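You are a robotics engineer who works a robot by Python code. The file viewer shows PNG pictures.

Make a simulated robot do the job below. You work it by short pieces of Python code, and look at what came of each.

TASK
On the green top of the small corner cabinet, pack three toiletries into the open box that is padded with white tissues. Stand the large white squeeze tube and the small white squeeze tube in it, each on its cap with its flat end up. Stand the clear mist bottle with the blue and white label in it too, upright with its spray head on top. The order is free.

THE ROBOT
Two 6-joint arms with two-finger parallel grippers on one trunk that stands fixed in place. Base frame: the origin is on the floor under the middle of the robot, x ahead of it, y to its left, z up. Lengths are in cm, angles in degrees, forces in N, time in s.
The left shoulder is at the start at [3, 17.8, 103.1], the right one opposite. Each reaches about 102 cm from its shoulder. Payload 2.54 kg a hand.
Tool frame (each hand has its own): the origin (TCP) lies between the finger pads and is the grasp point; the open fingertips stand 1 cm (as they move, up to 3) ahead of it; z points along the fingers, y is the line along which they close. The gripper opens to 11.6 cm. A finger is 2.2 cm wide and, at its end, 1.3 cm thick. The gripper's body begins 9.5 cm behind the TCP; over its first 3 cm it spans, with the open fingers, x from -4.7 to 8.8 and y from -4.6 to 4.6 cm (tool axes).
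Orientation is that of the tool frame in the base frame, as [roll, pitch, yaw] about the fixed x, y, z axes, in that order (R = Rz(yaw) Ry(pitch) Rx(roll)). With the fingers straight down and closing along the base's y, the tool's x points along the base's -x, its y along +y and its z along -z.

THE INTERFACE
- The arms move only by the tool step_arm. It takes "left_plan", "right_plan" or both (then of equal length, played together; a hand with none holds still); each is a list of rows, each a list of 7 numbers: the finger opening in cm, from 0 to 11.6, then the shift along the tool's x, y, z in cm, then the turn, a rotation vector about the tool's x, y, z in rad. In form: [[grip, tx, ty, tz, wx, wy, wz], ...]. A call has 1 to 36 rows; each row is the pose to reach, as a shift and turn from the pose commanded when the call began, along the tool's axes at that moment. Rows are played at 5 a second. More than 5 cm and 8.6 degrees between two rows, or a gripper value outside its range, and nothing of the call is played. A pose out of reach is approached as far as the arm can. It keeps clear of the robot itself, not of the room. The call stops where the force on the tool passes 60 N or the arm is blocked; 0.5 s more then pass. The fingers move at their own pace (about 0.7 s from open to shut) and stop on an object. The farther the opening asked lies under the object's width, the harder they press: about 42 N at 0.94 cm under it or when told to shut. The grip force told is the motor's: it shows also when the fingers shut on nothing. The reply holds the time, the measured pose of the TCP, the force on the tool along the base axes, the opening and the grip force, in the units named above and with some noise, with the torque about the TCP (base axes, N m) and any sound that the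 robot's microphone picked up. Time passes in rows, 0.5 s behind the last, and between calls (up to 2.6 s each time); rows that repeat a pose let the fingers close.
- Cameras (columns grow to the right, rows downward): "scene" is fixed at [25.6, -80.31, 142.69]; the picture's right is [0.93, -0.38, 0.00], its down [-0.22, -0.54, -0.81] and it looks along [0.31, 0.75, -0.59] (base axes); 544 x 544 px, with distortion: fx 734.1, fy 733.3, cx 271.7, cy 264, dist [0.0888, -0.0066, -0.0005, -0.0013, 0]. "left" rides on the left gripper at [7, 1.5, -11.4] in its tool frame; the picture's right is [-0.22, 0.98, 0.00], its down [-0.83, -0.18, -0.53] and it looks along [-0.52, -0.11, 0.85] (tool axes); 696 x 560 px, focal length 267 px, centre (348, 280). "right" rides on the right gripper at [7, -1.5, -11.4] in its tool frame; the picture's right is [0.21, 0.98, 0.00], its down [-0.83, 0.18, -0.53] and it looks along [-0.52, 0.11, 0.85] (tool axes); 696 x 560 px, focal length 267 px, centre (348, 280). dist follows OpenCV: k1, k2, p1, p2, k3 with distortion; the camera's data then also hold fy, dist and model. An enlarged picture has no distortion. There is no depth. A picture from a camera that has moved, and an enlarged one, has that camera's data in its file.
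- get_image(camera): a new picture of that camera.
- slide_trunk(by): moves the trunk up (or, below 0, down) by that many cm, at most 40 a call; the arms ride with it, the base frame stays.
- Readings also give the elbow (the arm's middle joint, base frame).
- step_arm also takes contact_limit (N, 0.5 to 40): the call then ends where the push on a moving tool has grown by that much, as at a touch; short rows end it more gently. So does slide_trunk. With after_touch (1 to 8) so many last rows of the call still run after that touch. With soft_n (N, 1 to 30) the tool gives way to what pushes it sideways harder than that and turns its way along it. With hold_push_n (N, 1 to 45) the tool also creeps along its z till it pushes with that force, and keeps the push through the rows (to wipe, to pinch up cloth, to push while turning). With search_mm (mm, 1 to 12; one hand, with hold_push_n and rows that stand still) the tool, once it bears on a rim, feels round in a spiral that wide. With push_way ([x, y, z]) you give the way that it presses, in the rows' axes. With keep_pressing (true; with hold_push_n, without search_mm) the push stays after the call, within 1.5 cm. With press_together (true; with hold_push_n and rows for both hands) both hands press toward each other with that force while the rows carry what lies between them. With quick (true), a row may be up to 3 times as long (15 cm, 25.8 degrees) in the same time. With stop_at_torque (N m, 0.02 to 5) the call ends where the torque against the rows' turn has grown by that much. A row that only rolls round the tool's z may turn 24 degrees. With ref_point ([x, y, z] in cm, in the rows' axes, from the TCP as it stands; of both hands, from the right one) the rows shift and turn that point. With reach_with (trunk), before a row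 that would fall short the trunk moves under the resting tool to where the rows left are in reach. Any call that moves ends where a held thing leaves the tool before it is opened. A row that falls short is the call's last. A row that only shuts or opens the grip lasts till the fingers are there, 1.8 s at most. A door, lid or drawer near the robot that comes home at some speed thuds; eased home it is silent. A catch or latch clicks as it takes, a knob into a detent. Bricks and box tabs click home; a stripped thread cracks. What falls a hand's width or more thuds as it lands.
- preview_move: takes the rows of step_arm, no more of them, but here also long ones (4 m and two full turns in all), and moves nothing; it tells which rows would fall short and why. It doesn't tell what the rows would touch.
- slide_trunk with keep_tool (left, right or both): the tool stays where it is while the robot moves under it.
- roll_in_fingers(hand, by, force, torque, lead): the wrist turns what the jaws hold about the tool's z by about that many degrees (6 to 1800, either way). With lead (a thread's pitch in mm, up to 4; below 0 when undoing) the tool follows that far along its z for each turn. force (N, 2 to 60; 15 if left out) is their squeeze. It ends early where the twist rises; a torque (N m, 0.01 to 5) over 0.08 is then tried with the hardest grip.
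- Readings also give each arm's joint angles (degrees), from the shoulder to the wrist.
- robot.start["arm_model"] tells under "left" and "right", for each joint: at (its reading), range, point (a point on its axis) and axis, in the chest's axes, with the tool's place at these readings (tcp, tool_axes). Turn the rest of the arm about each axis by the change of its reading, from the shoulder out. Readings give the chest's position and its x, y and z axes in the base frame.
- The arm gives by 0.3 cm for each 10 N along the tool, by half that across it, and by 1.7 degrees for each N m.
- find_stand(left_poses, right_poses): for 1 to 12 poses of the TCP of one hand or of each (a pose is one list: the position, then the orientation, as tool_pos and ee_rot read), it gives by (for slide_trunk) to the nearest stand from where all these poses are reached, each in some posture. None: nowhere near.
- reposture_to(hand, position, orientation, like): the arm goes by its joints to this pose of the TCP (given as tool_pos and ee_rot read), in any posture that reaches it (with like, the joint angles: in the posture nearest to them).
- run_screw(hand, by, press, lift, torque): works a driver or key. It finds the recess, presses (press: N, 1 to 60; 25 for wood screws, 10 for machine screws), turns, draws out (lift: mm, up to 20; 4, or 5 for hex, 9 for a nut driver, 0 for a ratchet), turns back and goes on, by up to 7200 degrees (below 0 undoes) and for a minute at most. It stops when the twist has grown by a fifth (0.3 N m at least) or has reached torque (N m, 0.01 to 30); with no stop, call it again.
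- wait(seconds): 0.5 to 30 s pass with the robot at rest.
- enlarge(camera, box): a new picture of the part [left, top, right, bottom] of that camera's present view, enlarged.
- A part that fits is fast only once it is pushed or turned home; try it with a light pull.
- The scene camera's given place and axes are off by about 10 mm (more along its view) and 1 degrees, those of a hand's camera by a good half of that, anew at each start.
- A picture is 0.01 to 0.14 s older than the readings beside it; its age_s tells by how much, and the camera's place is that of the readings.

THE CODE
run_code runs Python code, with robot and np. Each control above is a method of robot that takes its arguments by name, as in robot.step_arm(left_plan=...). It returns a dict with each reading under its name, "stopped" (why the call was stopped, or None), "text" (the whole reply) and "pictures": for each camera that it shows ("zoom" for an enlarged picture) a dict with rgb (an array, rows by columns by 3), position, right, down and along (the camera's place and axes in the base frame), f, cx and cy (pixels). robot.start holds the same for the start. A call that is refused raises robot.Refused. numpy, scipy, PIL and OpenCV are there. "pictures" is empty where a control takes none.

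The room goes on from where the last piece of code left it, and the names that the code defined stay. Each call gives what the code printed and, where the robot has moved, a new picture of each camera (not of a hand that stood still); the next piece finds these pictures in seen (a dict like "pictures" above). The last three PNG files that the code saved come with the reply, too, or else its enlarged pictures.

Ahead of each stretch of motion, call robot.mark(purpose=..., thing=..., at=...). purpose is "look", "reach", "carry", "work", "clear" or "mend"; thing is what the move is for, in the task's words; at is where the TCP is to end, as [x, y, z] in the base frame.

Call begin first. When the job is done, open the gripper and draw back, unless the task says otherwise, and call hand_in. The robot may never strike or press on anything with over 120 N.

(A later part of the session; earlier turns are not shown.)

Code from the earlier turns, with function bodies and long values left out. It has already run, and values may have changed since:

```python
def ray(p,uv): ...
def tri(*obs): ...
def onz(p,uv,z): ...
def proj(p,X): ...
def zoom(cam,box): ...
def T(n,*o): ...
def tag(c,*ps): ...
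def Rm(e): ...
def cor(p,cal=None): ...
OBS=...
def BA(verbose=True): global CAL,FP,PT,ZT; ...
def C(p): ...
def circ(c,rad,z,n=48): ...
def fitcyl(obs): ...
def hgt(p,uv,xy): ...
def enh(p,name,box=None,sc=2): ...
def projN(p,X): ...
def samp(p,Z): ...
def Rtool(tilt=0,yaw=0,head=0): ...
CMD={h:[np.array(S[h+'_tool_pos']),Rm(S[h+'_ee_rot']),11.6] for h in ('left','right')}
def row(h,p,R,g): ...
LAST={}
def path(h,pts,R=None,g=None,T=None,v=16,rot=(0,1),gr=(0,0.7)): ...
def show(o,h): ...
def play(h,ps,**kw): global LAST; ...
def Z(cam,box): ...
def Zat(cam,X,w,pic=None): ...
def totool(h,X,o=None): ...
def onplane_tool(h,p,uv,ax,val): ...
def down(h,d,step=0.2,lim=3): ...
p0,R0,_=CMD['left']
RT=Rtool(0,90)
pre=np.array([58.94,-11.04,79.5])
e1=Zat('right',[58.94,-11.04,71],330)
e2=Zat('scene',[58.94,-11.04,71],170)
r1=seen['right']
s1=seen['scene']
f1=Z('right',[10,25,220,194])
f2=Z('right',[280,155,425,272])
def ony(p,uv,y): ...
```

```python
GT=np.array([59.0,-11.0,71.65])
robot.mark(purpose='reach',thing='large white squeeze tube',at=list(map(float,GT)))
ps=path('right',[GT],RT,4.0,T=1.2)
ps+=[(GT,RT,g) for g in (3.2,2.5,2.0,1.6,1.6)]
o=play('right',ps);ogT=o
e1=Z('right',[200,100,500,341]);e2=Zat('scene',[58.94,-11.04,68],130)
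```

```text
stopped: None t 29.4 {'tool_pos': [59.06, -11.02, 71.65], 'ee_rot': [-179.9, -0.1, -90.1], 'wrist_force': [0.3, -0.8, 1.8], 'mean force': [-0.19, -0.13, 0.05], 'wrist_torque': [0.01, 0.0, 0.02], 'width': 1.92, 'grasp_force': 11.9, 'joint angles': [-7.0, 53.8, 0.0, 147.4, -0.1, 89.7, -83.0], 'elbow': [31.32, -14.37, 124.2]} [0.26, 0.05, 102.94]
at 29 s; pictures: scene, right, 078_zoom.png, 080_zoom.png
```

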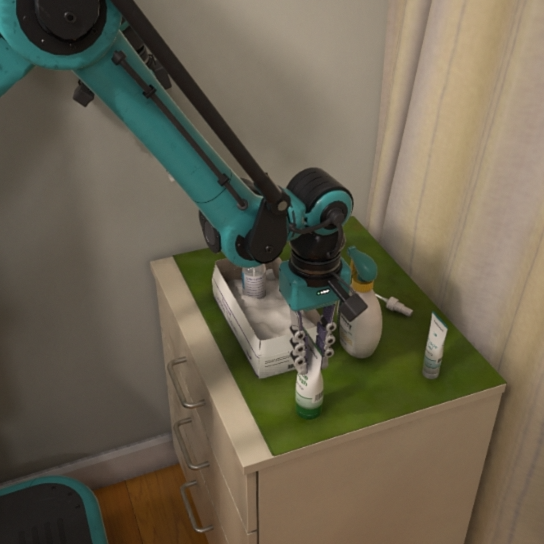

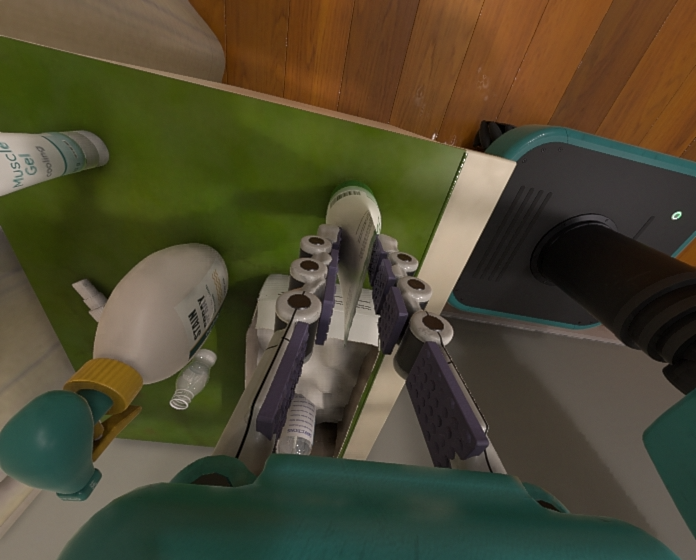

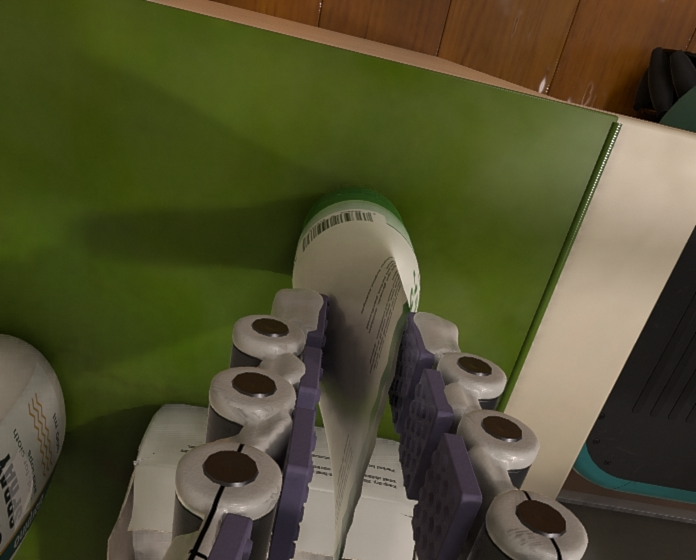

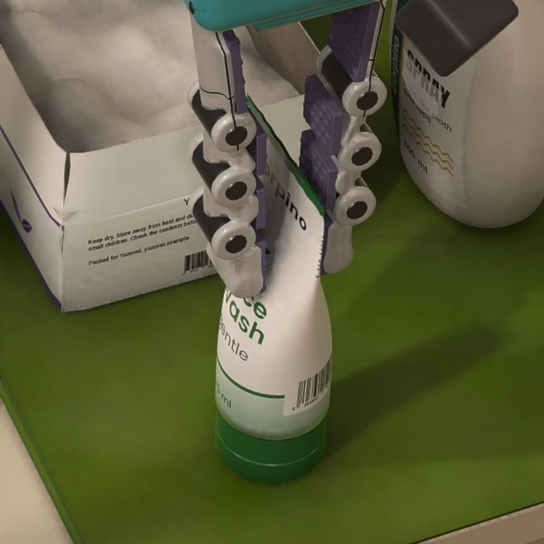

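```python
heldT=e1
PTb=np.array([59.8,8.0,73.0])
robot.mark(purpose='carry',thing='large white squeeze tube',at=[59.8,8.0,71.8])
ps=path('right',[[59,-11,80],[59.1,-9,83],[59.7,6,83],[59.8,8,80],PTb],v=10.5)
print(min(p[2]-71.65+59.75 for p,_,_ in ps if -6<p[1]<1.5))
o=play('right',ps)
e1=Z('right',[200,100,500,341]);e2=Zat('scene',[59.8,8,68],130);e3=Zat('left',[59.8,8,68],220)
```

```text
70.98373172748957
stopped: None t 33.4 {'tool_pos': [59.87, 7.97, 73.23], 'ee_rot': [-179.9, -0.1, -90.0], 'wrist_force': [-0.8, 0.9, -0.5], 'wrist_torque': [-0.02, -0.03, -0.04], 'width': 1.92, 'grasp_force': 12.3, 'joint angles': [-24.5, 57.8, 0.0, 137.1, -0.2, 89.7, -65.4], 'elbow': [30.38, -5.24, 121.96]} [0.32, 0.22, 102.92]
at 33 s; pictures: scene, right, 083_zoom.png, 085_zoom.png, 087_zoom.png
```

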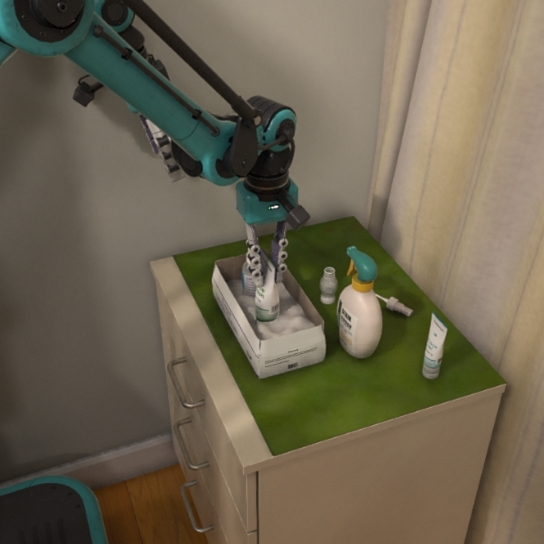

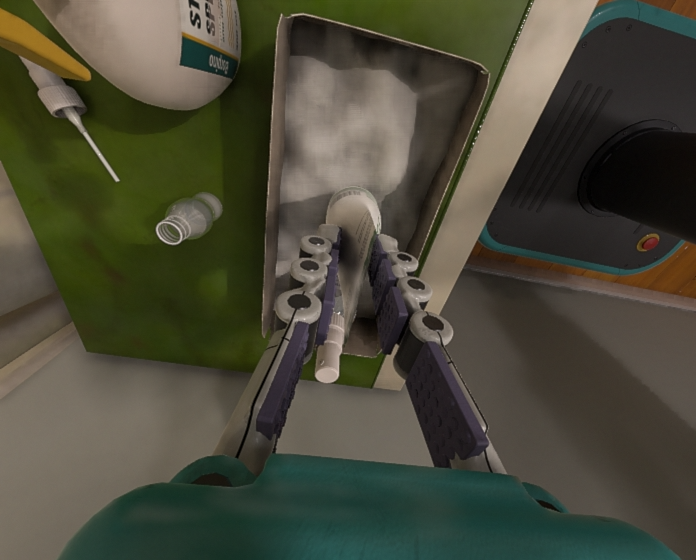

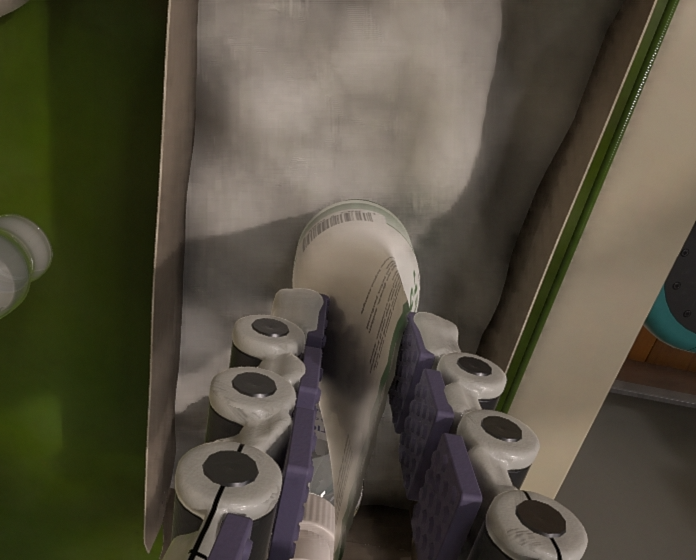

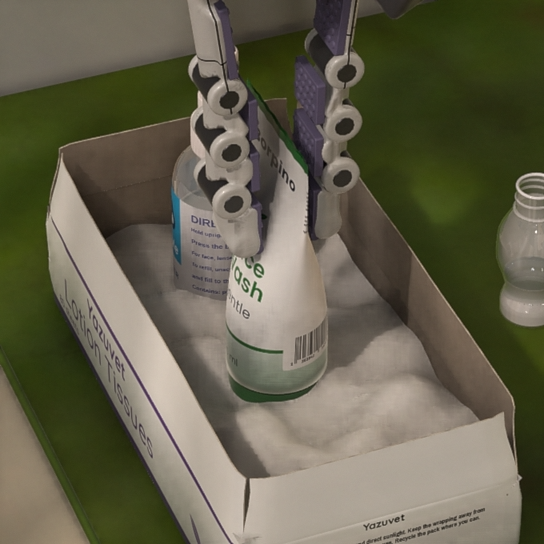

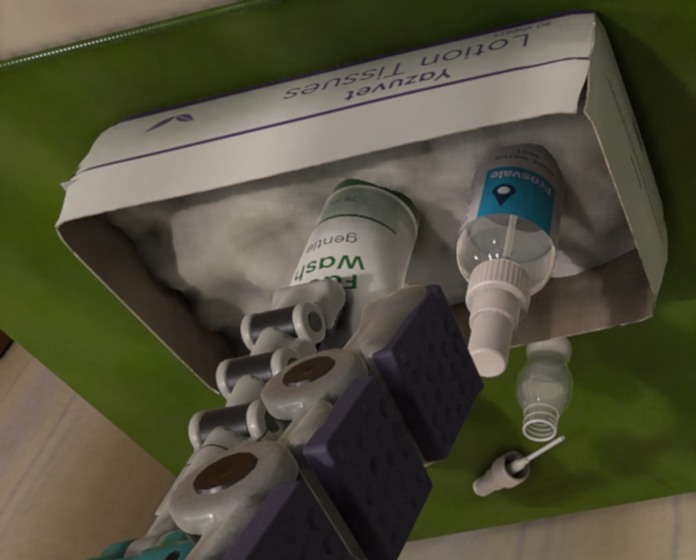

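```python
s2=seen['scene'];s2['cam']='scene';r2=seen['right'];r2['cam']='right'
sp=Z('scene',[320,235,450,385])
o=down('right',2.0,step=0.15,lim=3)
if o['stopped'] and o['right_tool_pos'][2]<72.15:
    p0,R0,_=CMD['right'];p1=p0-[0,0,0.05]
    robot.mark(purpose='clear',thing='large white squeeze tube',at=[59.8,8,80])
    o=play('right',[(p1,R0,1.6),(p1,R0,2.1),(p1,R0,2.7),(p1,R0,3.6)])
e2=Zat('scene',[59.8,8,68],130);e3=Zat('left',[59.8,8,68],220)
```

```text
stopped: stopped in row 11 (right hand): the force on the tool changed by as much as was asked; the commanded pose now lies on the row's line, as far along as the tool got t 36.1 {'tool_pos': [59.97, 8.03, 72.02], 'ee_rot': [-179.9, -0.1, -90.0], 'wrist_force': [0.8, 0.5, -0.1], 'wrist_torque': [0.02, -0.07, 0.01], 'width': 1.92, 'grasp_force': 11.6, 'joint angles': [-24.5, 59.3, 0.0, 138.3, -0.2, 89.7, -65.4], 'elbow': [30.66, -4.86, 121.31]} [0.32, 0.22, 102.92]
stopped in row 11 (right hand) the force on the tool changed by as much as was asked; the commanded pose now lies on the row's line, as far along as the tool got
stopped: None t 37.1 {'tool_pos': [59.86, 8.01, 72.02], 'ee_rot': [-180.0, -0.2, -90.1], 'wrist_force': [-0.6, 0.6, -0.1], 'mean force': [-0.05, -0.12, -0.07], 'wrist_torque': [0.01, 0.02, 0.01], 'width': 3.61, 'grasp_force': 0.0, 'joint angles': [-24.6, 59.4, 0.0, 138.4, -0.2, 89.9, -65.4], 'elbow': [31.02, -5.13, 120.93]} [0.31, 0.22, 102.92]
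at 37 s; pictures: scene, right, 089_zoom.png, 093_zoom.png, 095_zoom.png
```

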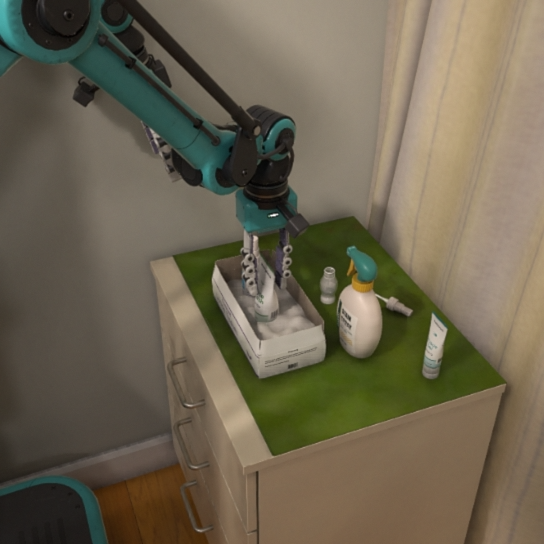

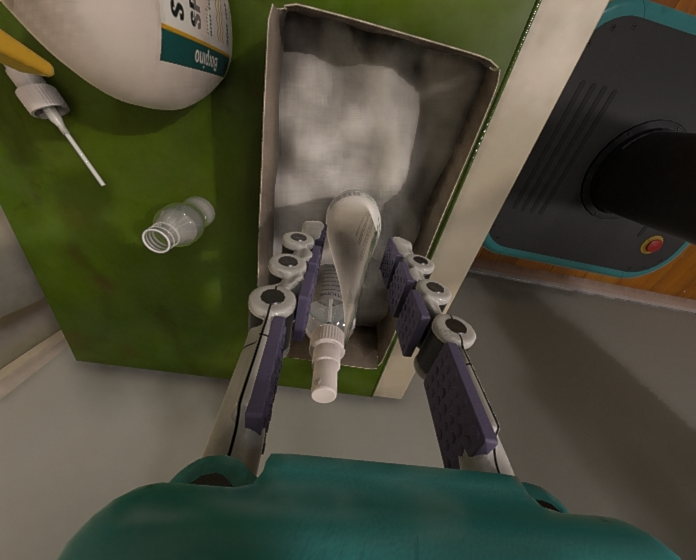

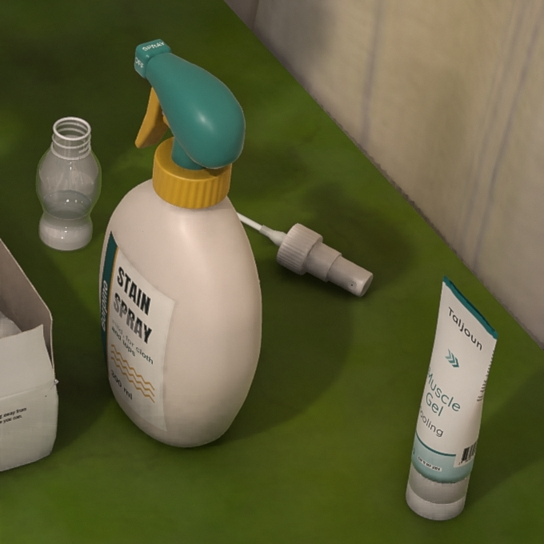

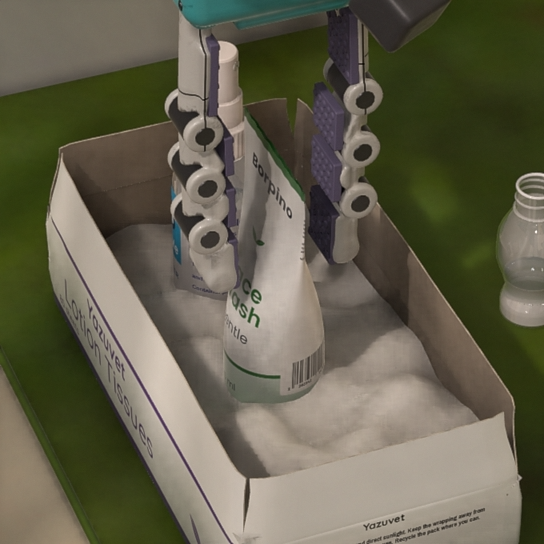

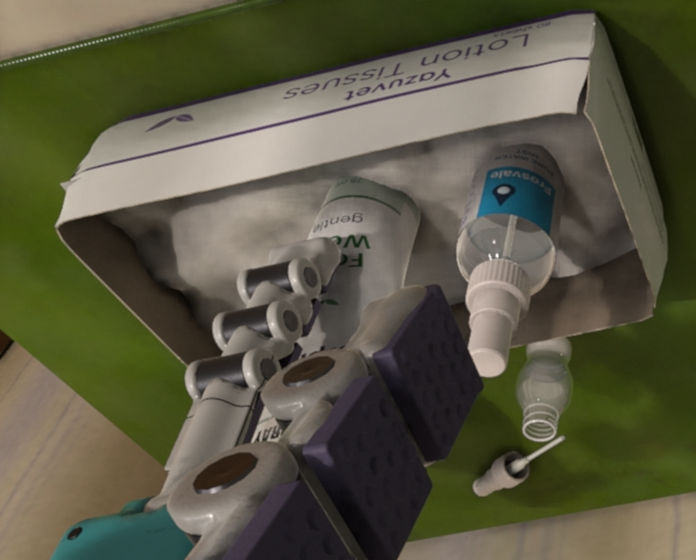

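```python
RS=Rtool(5.5,90)
tip=np.array([79.88,-11.13,66.55]);GS=tip-3.05*RS[:,2];pre=GS-6.8*RS[:,2]
print(GS,pre,robot.preview_move(right_plan=[row('right',pre,RS,3.6),row('right',GS,RS,3.6)])['text'])
ps=path('right',[[59.9,8,80],[61,3,83],[68,-9.5,83],GS-12*RS[:,2],pre],RS,3.6,v=13,rot=(0.3,0.9))
for p,_,_ in ps: print(p,end=' ')
robot.mark(purpose='reach',thing='small white squeeze tube',at=list(map(float,pre)))
o=play('right',ps)
e1=Z('right',[250,130,470,307]);e2=Zat('scene',[79.88,-11.1,69],130)
```

```text
[ 79.59 -11.13  69.59] [ 78.94 -11.13  76.35] every row is in reach
[59.97  8.03 72.43] [59.96  7.99 73.72] [59.98  7.84 75.73] [60.05  7.4  78.3 ] [60.33  6.07 81.04] [61.27  3.11 82.41] [62.84 -0.18 82.89] [64.66 -3.53 83.  ] [66.86 -6.63 82.93] [69.65 -9.   82.7 ] [ 72.82 -10.24  82.32] [ 75.75 -10.7   81.52] [ 77.72 -10.99  79.87] [ 78.6  -11.1   78.07] [ 78.88 -11.13  76.81] [ 78.94 -11.13  76.35] stopped: None t 40.8 {'tool_pos': [78.75, -11.31, 76.11], 'ee_rot': [-174.6, 0.1, -89.9], 'wrist_force': [-0.2, 0.9, -0.2], 'wrist_torque': [-0.03, -0.01, -0.01], 'width': 3.61, 'grasp_force': 0.1, 'joint angles': [-5.1, 71.8, 0.0, 113.9, -0.2, 84.4, -85.0], 'elbow': [36.5, -14.74, 114.32]} [0.4, 0.17, 103.1]
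at 41 s; pictures: scene, right, 099_zoom.png, 101_zoom.png
```

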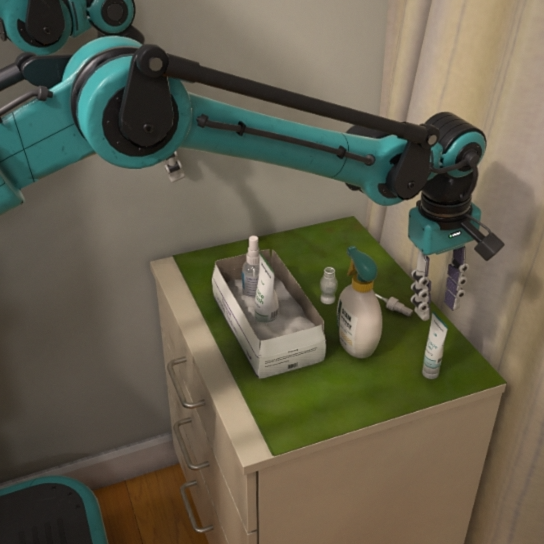

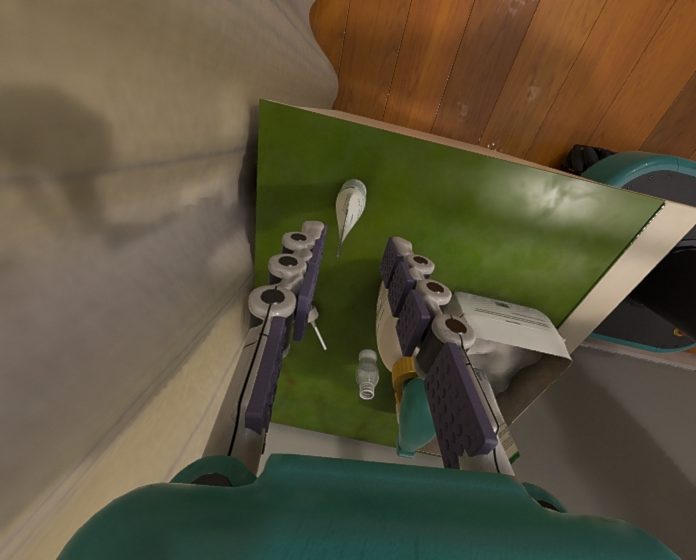

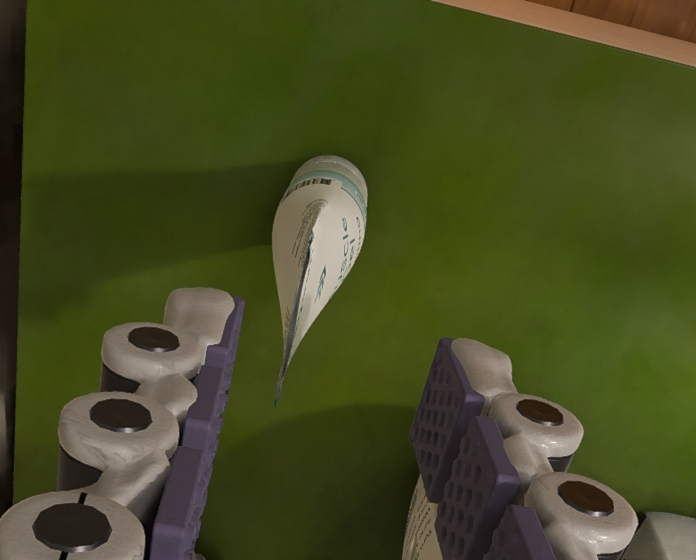

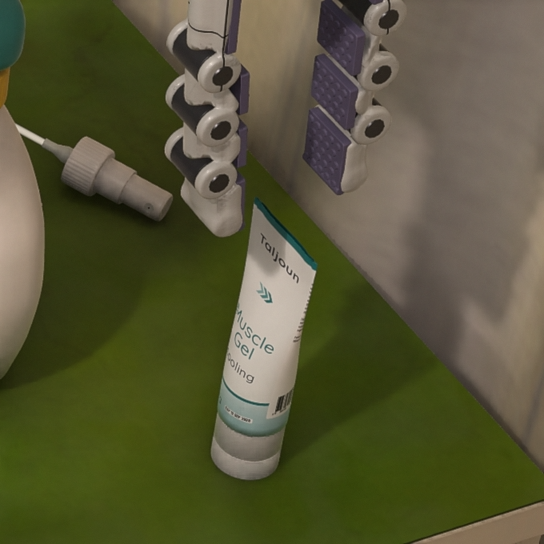

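```python
A=tri((C(e1),(276,406)),(C(f1),(163,527)));B=tri((C(e1),(310,242)),(C(f1),(87,318)))
print(A,B)
print(totool('right',A[0]),totool('right',B[0]),totool('right',[*((A[0]+B[0])/2)[:2],66.55]))
print('fingers',onplane_tool('right',e1,(245,299),0,1.07),onplane_tool('right',e1,(441,340),0,1.07))
print(e1['position'],seen['right']['position'], LAST['pictures'].get('right',{}).get('position'))
g=robot.get_image(camera='right');print(g.get('right_tool_pos'),g['pictures']['right']['position'])
```

```text
(array([80.06, -9.06, 70.85]), array([0.04, 0.04])) (array([ 80.07, -12.95,  70.9 ]), array([0.13, 0.13]))
[-2.24 -0.81  5.36] [ 1.65 -0.82  5.31] [-0.28 -0.41  9.64]
fingers [ 1.07 -1.92  2.77] [1.07 1.65 2.65]
[ 79.31 -18.21  87.69] [ 79.31 -18.21  87.69] None
None [ 79.31 -18.21  87.69]
at 41 s; pictures: none, as the robot has not moved
```

```python
GS=CMD['right'][0]+RS@np.array([-0.25,-0.28,6.85])
robot.mark(purpose='reach',thing='small white squeeze tube',at=[79.7,-11.05,69.4])
ps=path('right',[GS],RS,3.2,T=1.2)
ps+=[(GS,RS,g) for g in (2.5,2.0,1.55,1.1,1.1)]
o=play('right',ps);ogS=o
e1=Z('right',[200,130,520,388]);e2=Zat('scene',[79.88,-11.1,69],130)
```

```text
stopped: None t 43.6 {'tool_pos': [79.77, -11.02, 69.33], 'ee_rot': [-174.8, 0.1, -89.8], 'wrist_force': [-0.7, 1.2, -0.3], 'mean force': [0.03, -0.2, 0.06], 'wrist_torque': [0.0, -0.02, 0.01], 'width': 1.52, 'grasp_force': 12.8, 'joint angles': [-5.2, 81.7, 0.0, 115.5, -0.3, 84.6, -84.9], 'elbow': [37.98, -14.73, 108.15]} [0.4, 0.17, 103.1]
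at 44 s; pictures: scene, right, 105_zoom.png, 107_zoom.png
```

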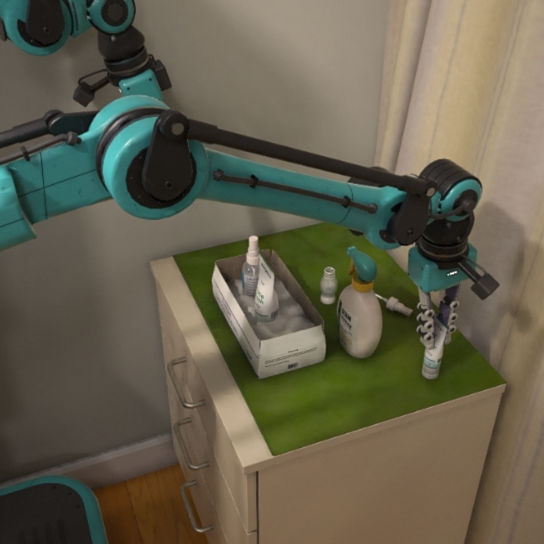

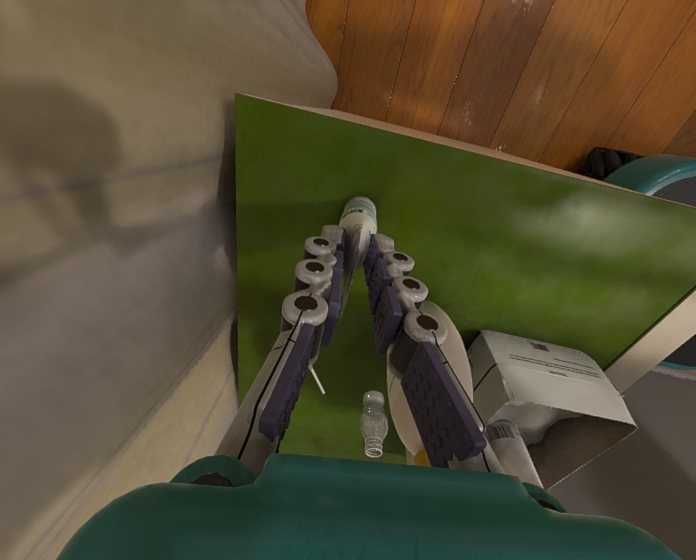

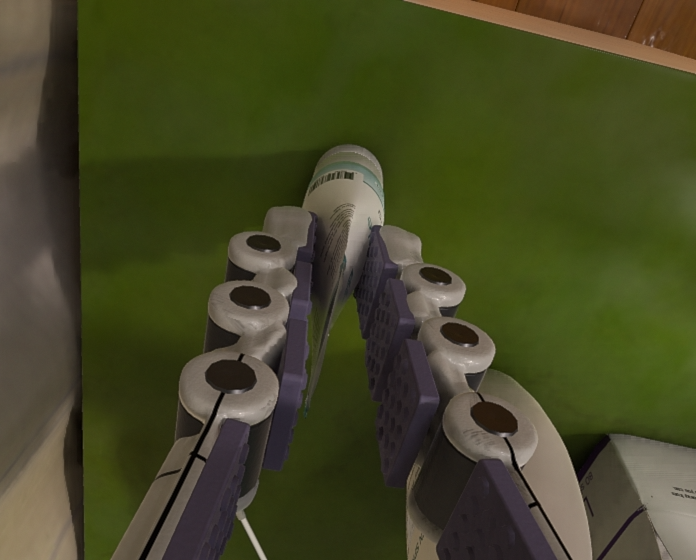

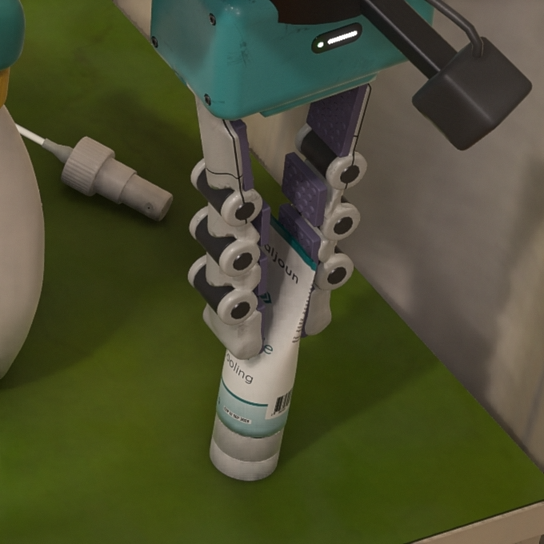

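```python
heldS=e1
off=CMD['right'][0]-np.array(o['right_tool_pos']);print(off)
CMD['right'][0]=CMD['right'][0]-0.6*off
PS=np.array([59.6,1.55,70.7])
ps=path('right',[[79.8,-11,76.5],[74,-11,81],[62.5,-8.5,81.5],[59.6,1.2,81],[59.6,1.55,77],PS],v=11)
print(min(p[2]-9.55 for p,_,_ in ps if -5<p[1]<0.3), min(np.hypot(p[0]-72.8,p[1]+2) for p,_,_ in ps))
robot.mark(purpose='carry',thing='small white squeeze tube',at=[59.6,1.55,69.6])
o=play('right',ps)
e1=Z('right',[200,130,520,388]);e2=Zat('scene',[59.8,3,68],130);e3=Zat('left',[59.8,5,68],220)
```

```text
[0.1  0.14 0.23]
71.48759981127894 8.529285807857539
stopped: None t 48.3 {'tool_pos': [59.53, 1.71, 70.83], 'ee_rot': [-174.8, 0.1, -89.8], 'wrist_force': [0.0, 0.3, 0.1], 'wrist_torque': [0.01, 0.01, -0.03], 'width': 1.52, 'grasp_force': 13.1, 'joint angles': [-19.8, 56.3, 0.0, 146.6, -1.7, 84.9, -70.2], 'elbow': [30.66, -8.03, 122.92]} [0.41, 0.01, 102.9]
at 48 s; pictures: scene, right, 110_zoom.png, 112_zoom.png, 114_zoom.png
```

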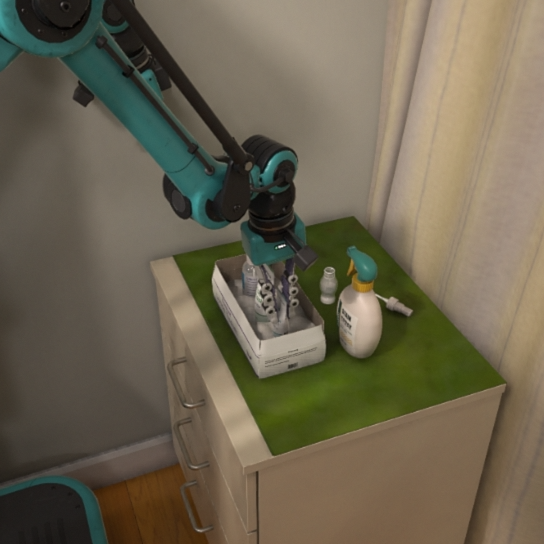

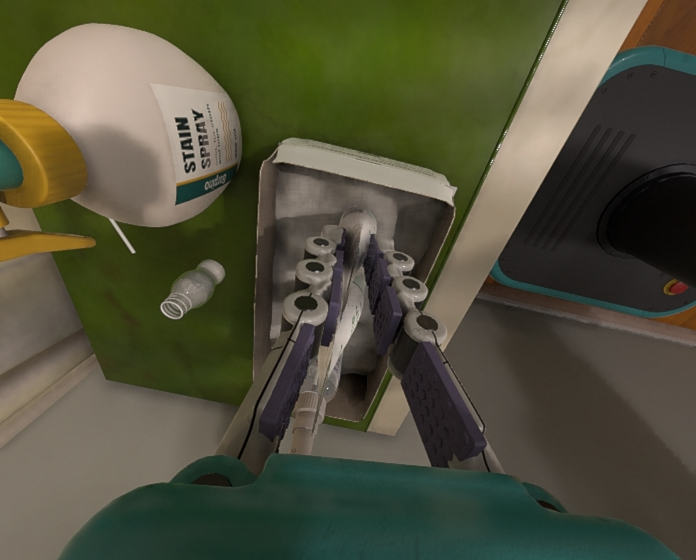

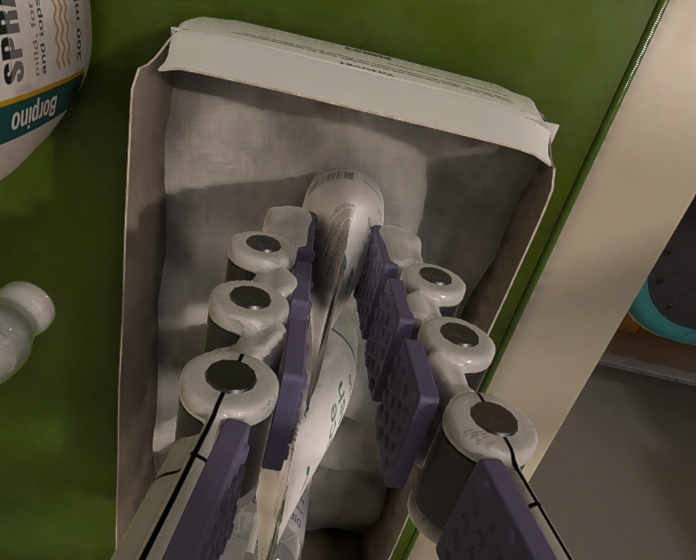

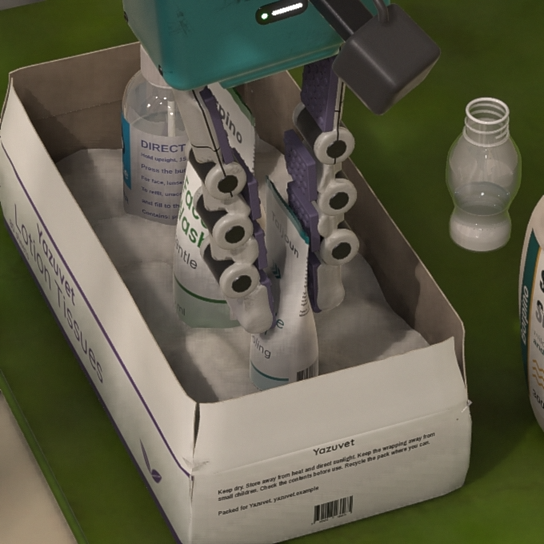

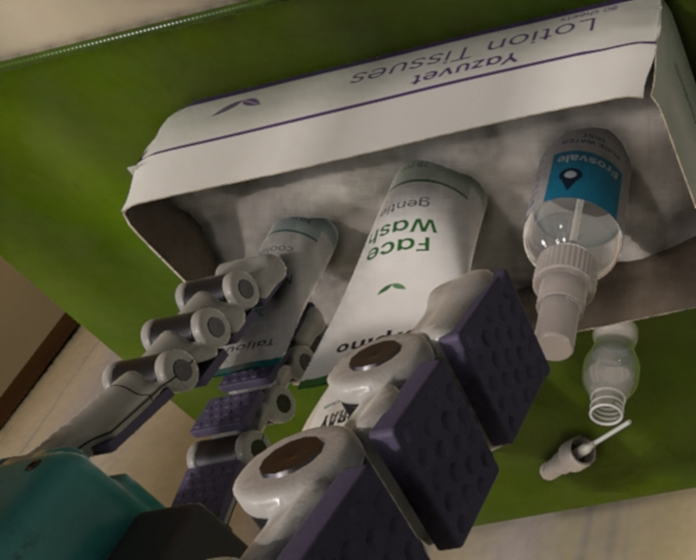

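```python
o=down('right',1.8,step=0.12,lim=2.5)
if o['stopped'] and o['right_tool_pos'][2]<69.9:
    p0,R0,_=CMD['right'];p1=p0-[0,0,0.08]
    robot.mark(purpose='clear',thing='small white squeeze tube',at=[52,-16,88])
    o=play('right',[(p1,R0,1.1),(p1,R0,1.6),(p1,R0,2.2),(p1,R0,3.2)])
e1=Z('right',[200,130,520,388]);e2=Zat('scene',[59.8,3,68],130)
```

```text
stopped: stopped in row 12 (right hand): the force on the tool changed by as much as was asked; the commanded pose now lies on the row's line, as far along as the tool got t 51.1 {'tool_pos': [59.62, 1.58, 69.76], 'ee_rot': [-175.0, 0.2, -89.9], 'wrist_force': [-0.2, 0.6, -0.1], 'wrist_torque': [0.01, -0.03, 0.05], 'width': 1.52, 'grasp_force': 13.1, 'joint angles': [-19.6, 57.8, 0.0, 147.7, -1.6, 84.9, -70.4], 'elbow': [31.21, -8.09, 121.99]} [0.42, -0.0, 102.9]
stopped in row 12 (right hand) the force on the tool changed by as much as was asked; the commanded pose now lies on the row's line, as far along as the tool got
stopped: None t 52.5 {'tool_pos': [59.61, 1.58, 69.72], 'ee_rot': [-174.4, 0.1, -89.8], 'wrist_force': [-0.5, -0.2, -0.2], 'mean force': [0.22, -0.01, 0.1], 'wrist_torque': [0.02, -0.02, 0.03], 'width': 3.19, 'grasp_force': 0.0, 'joint angles': [-19.6, 57.7, 0.0, 148.1, -1.7, 84.5, -70.3], 'elbow': [31.21, -8.09, 121.99]} [0.41, -0.0, 102.9]
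at 52 s; pictures: scene, right, 118_zoom.png, 120_zoom.png
```

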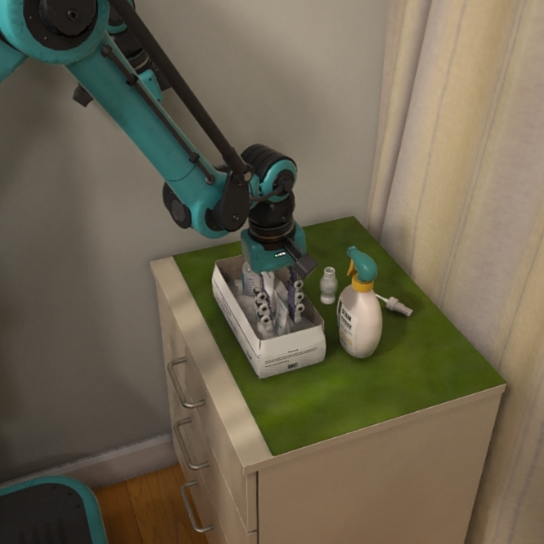

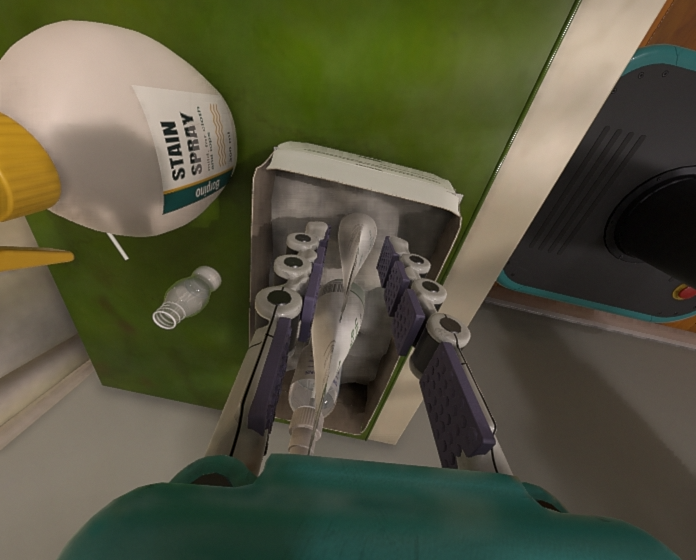

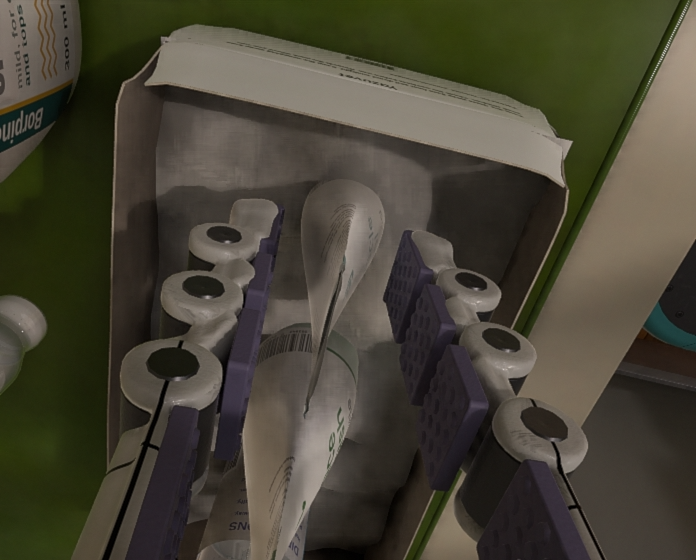

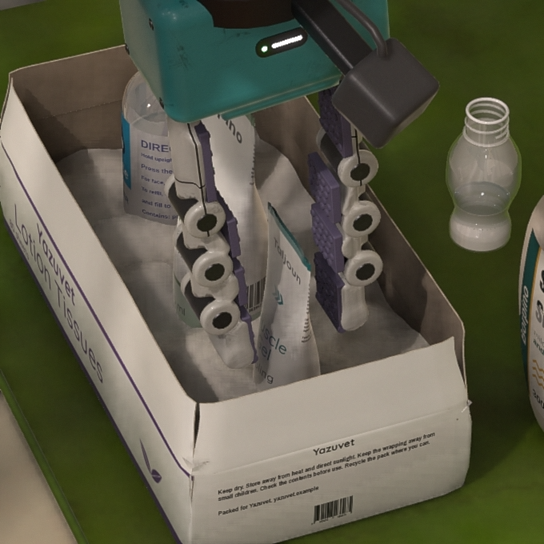

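```python
robot.mark(purpose='clear',thing='small white squeeze tube',at=[51,-10,90])
o=play('right',path('right',[[59.7,1.5,78],[59,0,84],[51,-10,90]],g=11,v=12,gr=(0.5,1)))
e1=Zat('right',[60,8,68],260);e2=Zat('scene',[64,6,67],200);e3=Zat('left',[59.8,8,68],220)
```

```text
stopped: None t 55.3 {'tool_pos': [50.62, -9.87, 89.98], 'ee_rot': [-174.7, 0.2, -90.0], 'wrist_force': [0.7, 0.6, -0.4], 'wrist_torque': [-0.03, 0.01, 0.02], 'width': 11.01, 'grasp_force': 0.3, 'joint angles': [-9.9, 19.1, 0.0, 132.3, -0.9, 84.6, -80.1], 'elbow': [14.29, -15.78, 136.64]} [0.36, -0.04, 102.9]
at 55 s; pictures: scene, right, 124_zoom.png, 126_zoom.png, 128_zoom.png
```

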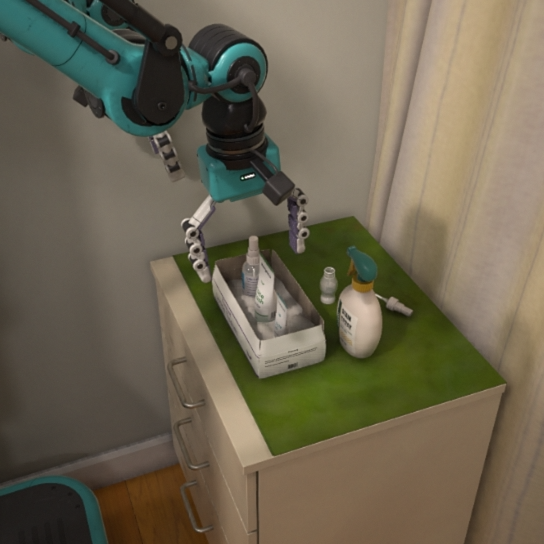

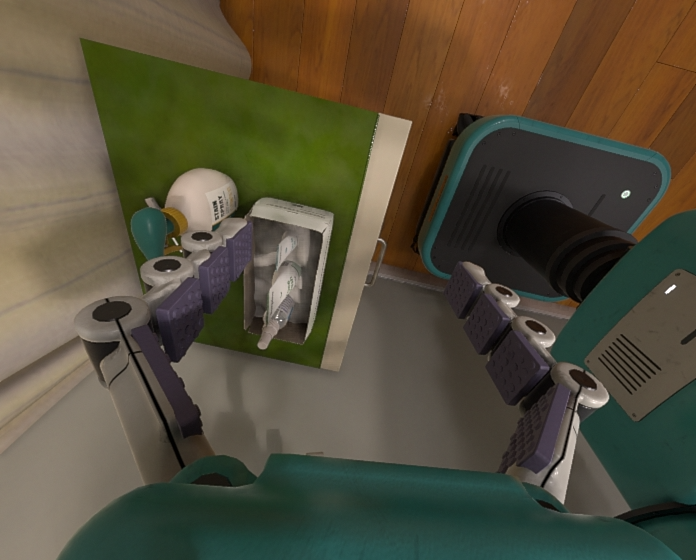

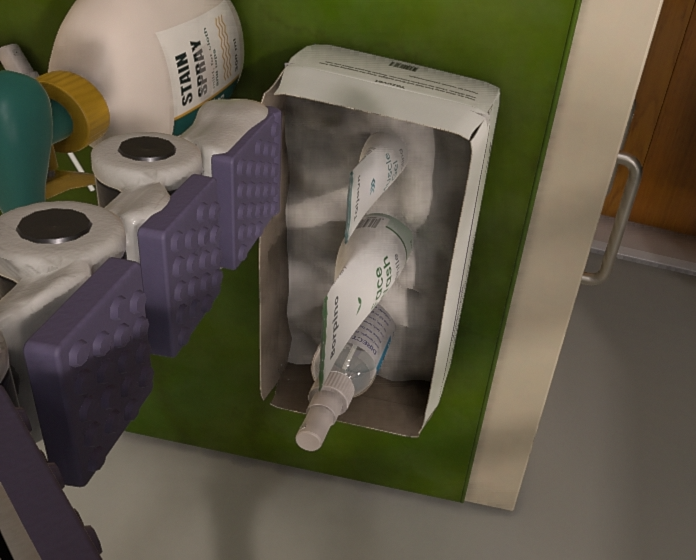

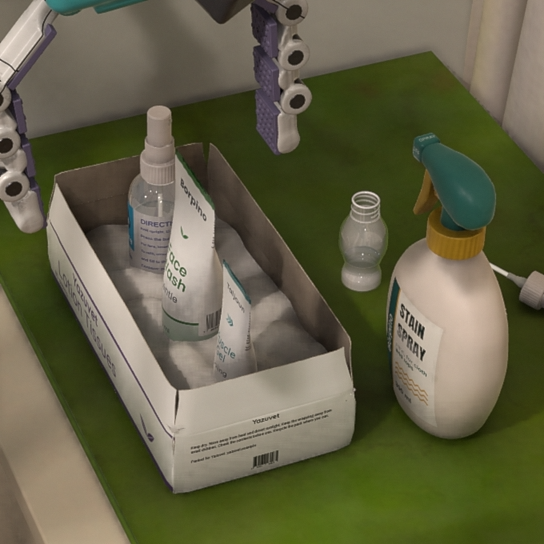

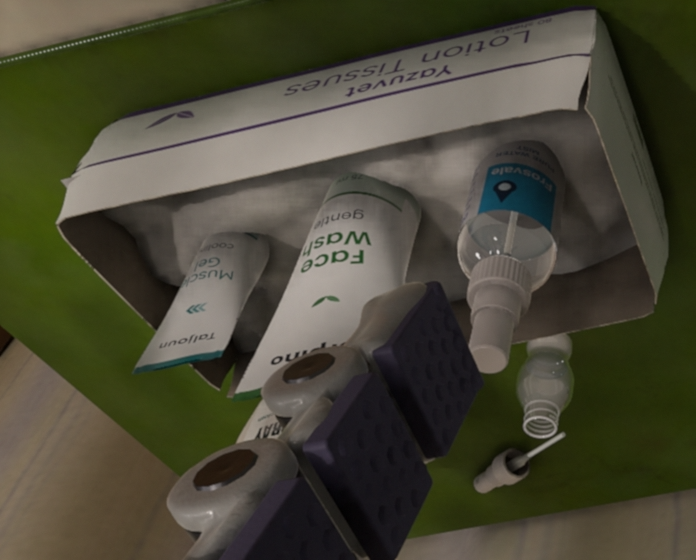

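Request:
hand_in()

```text
Handed in.
```

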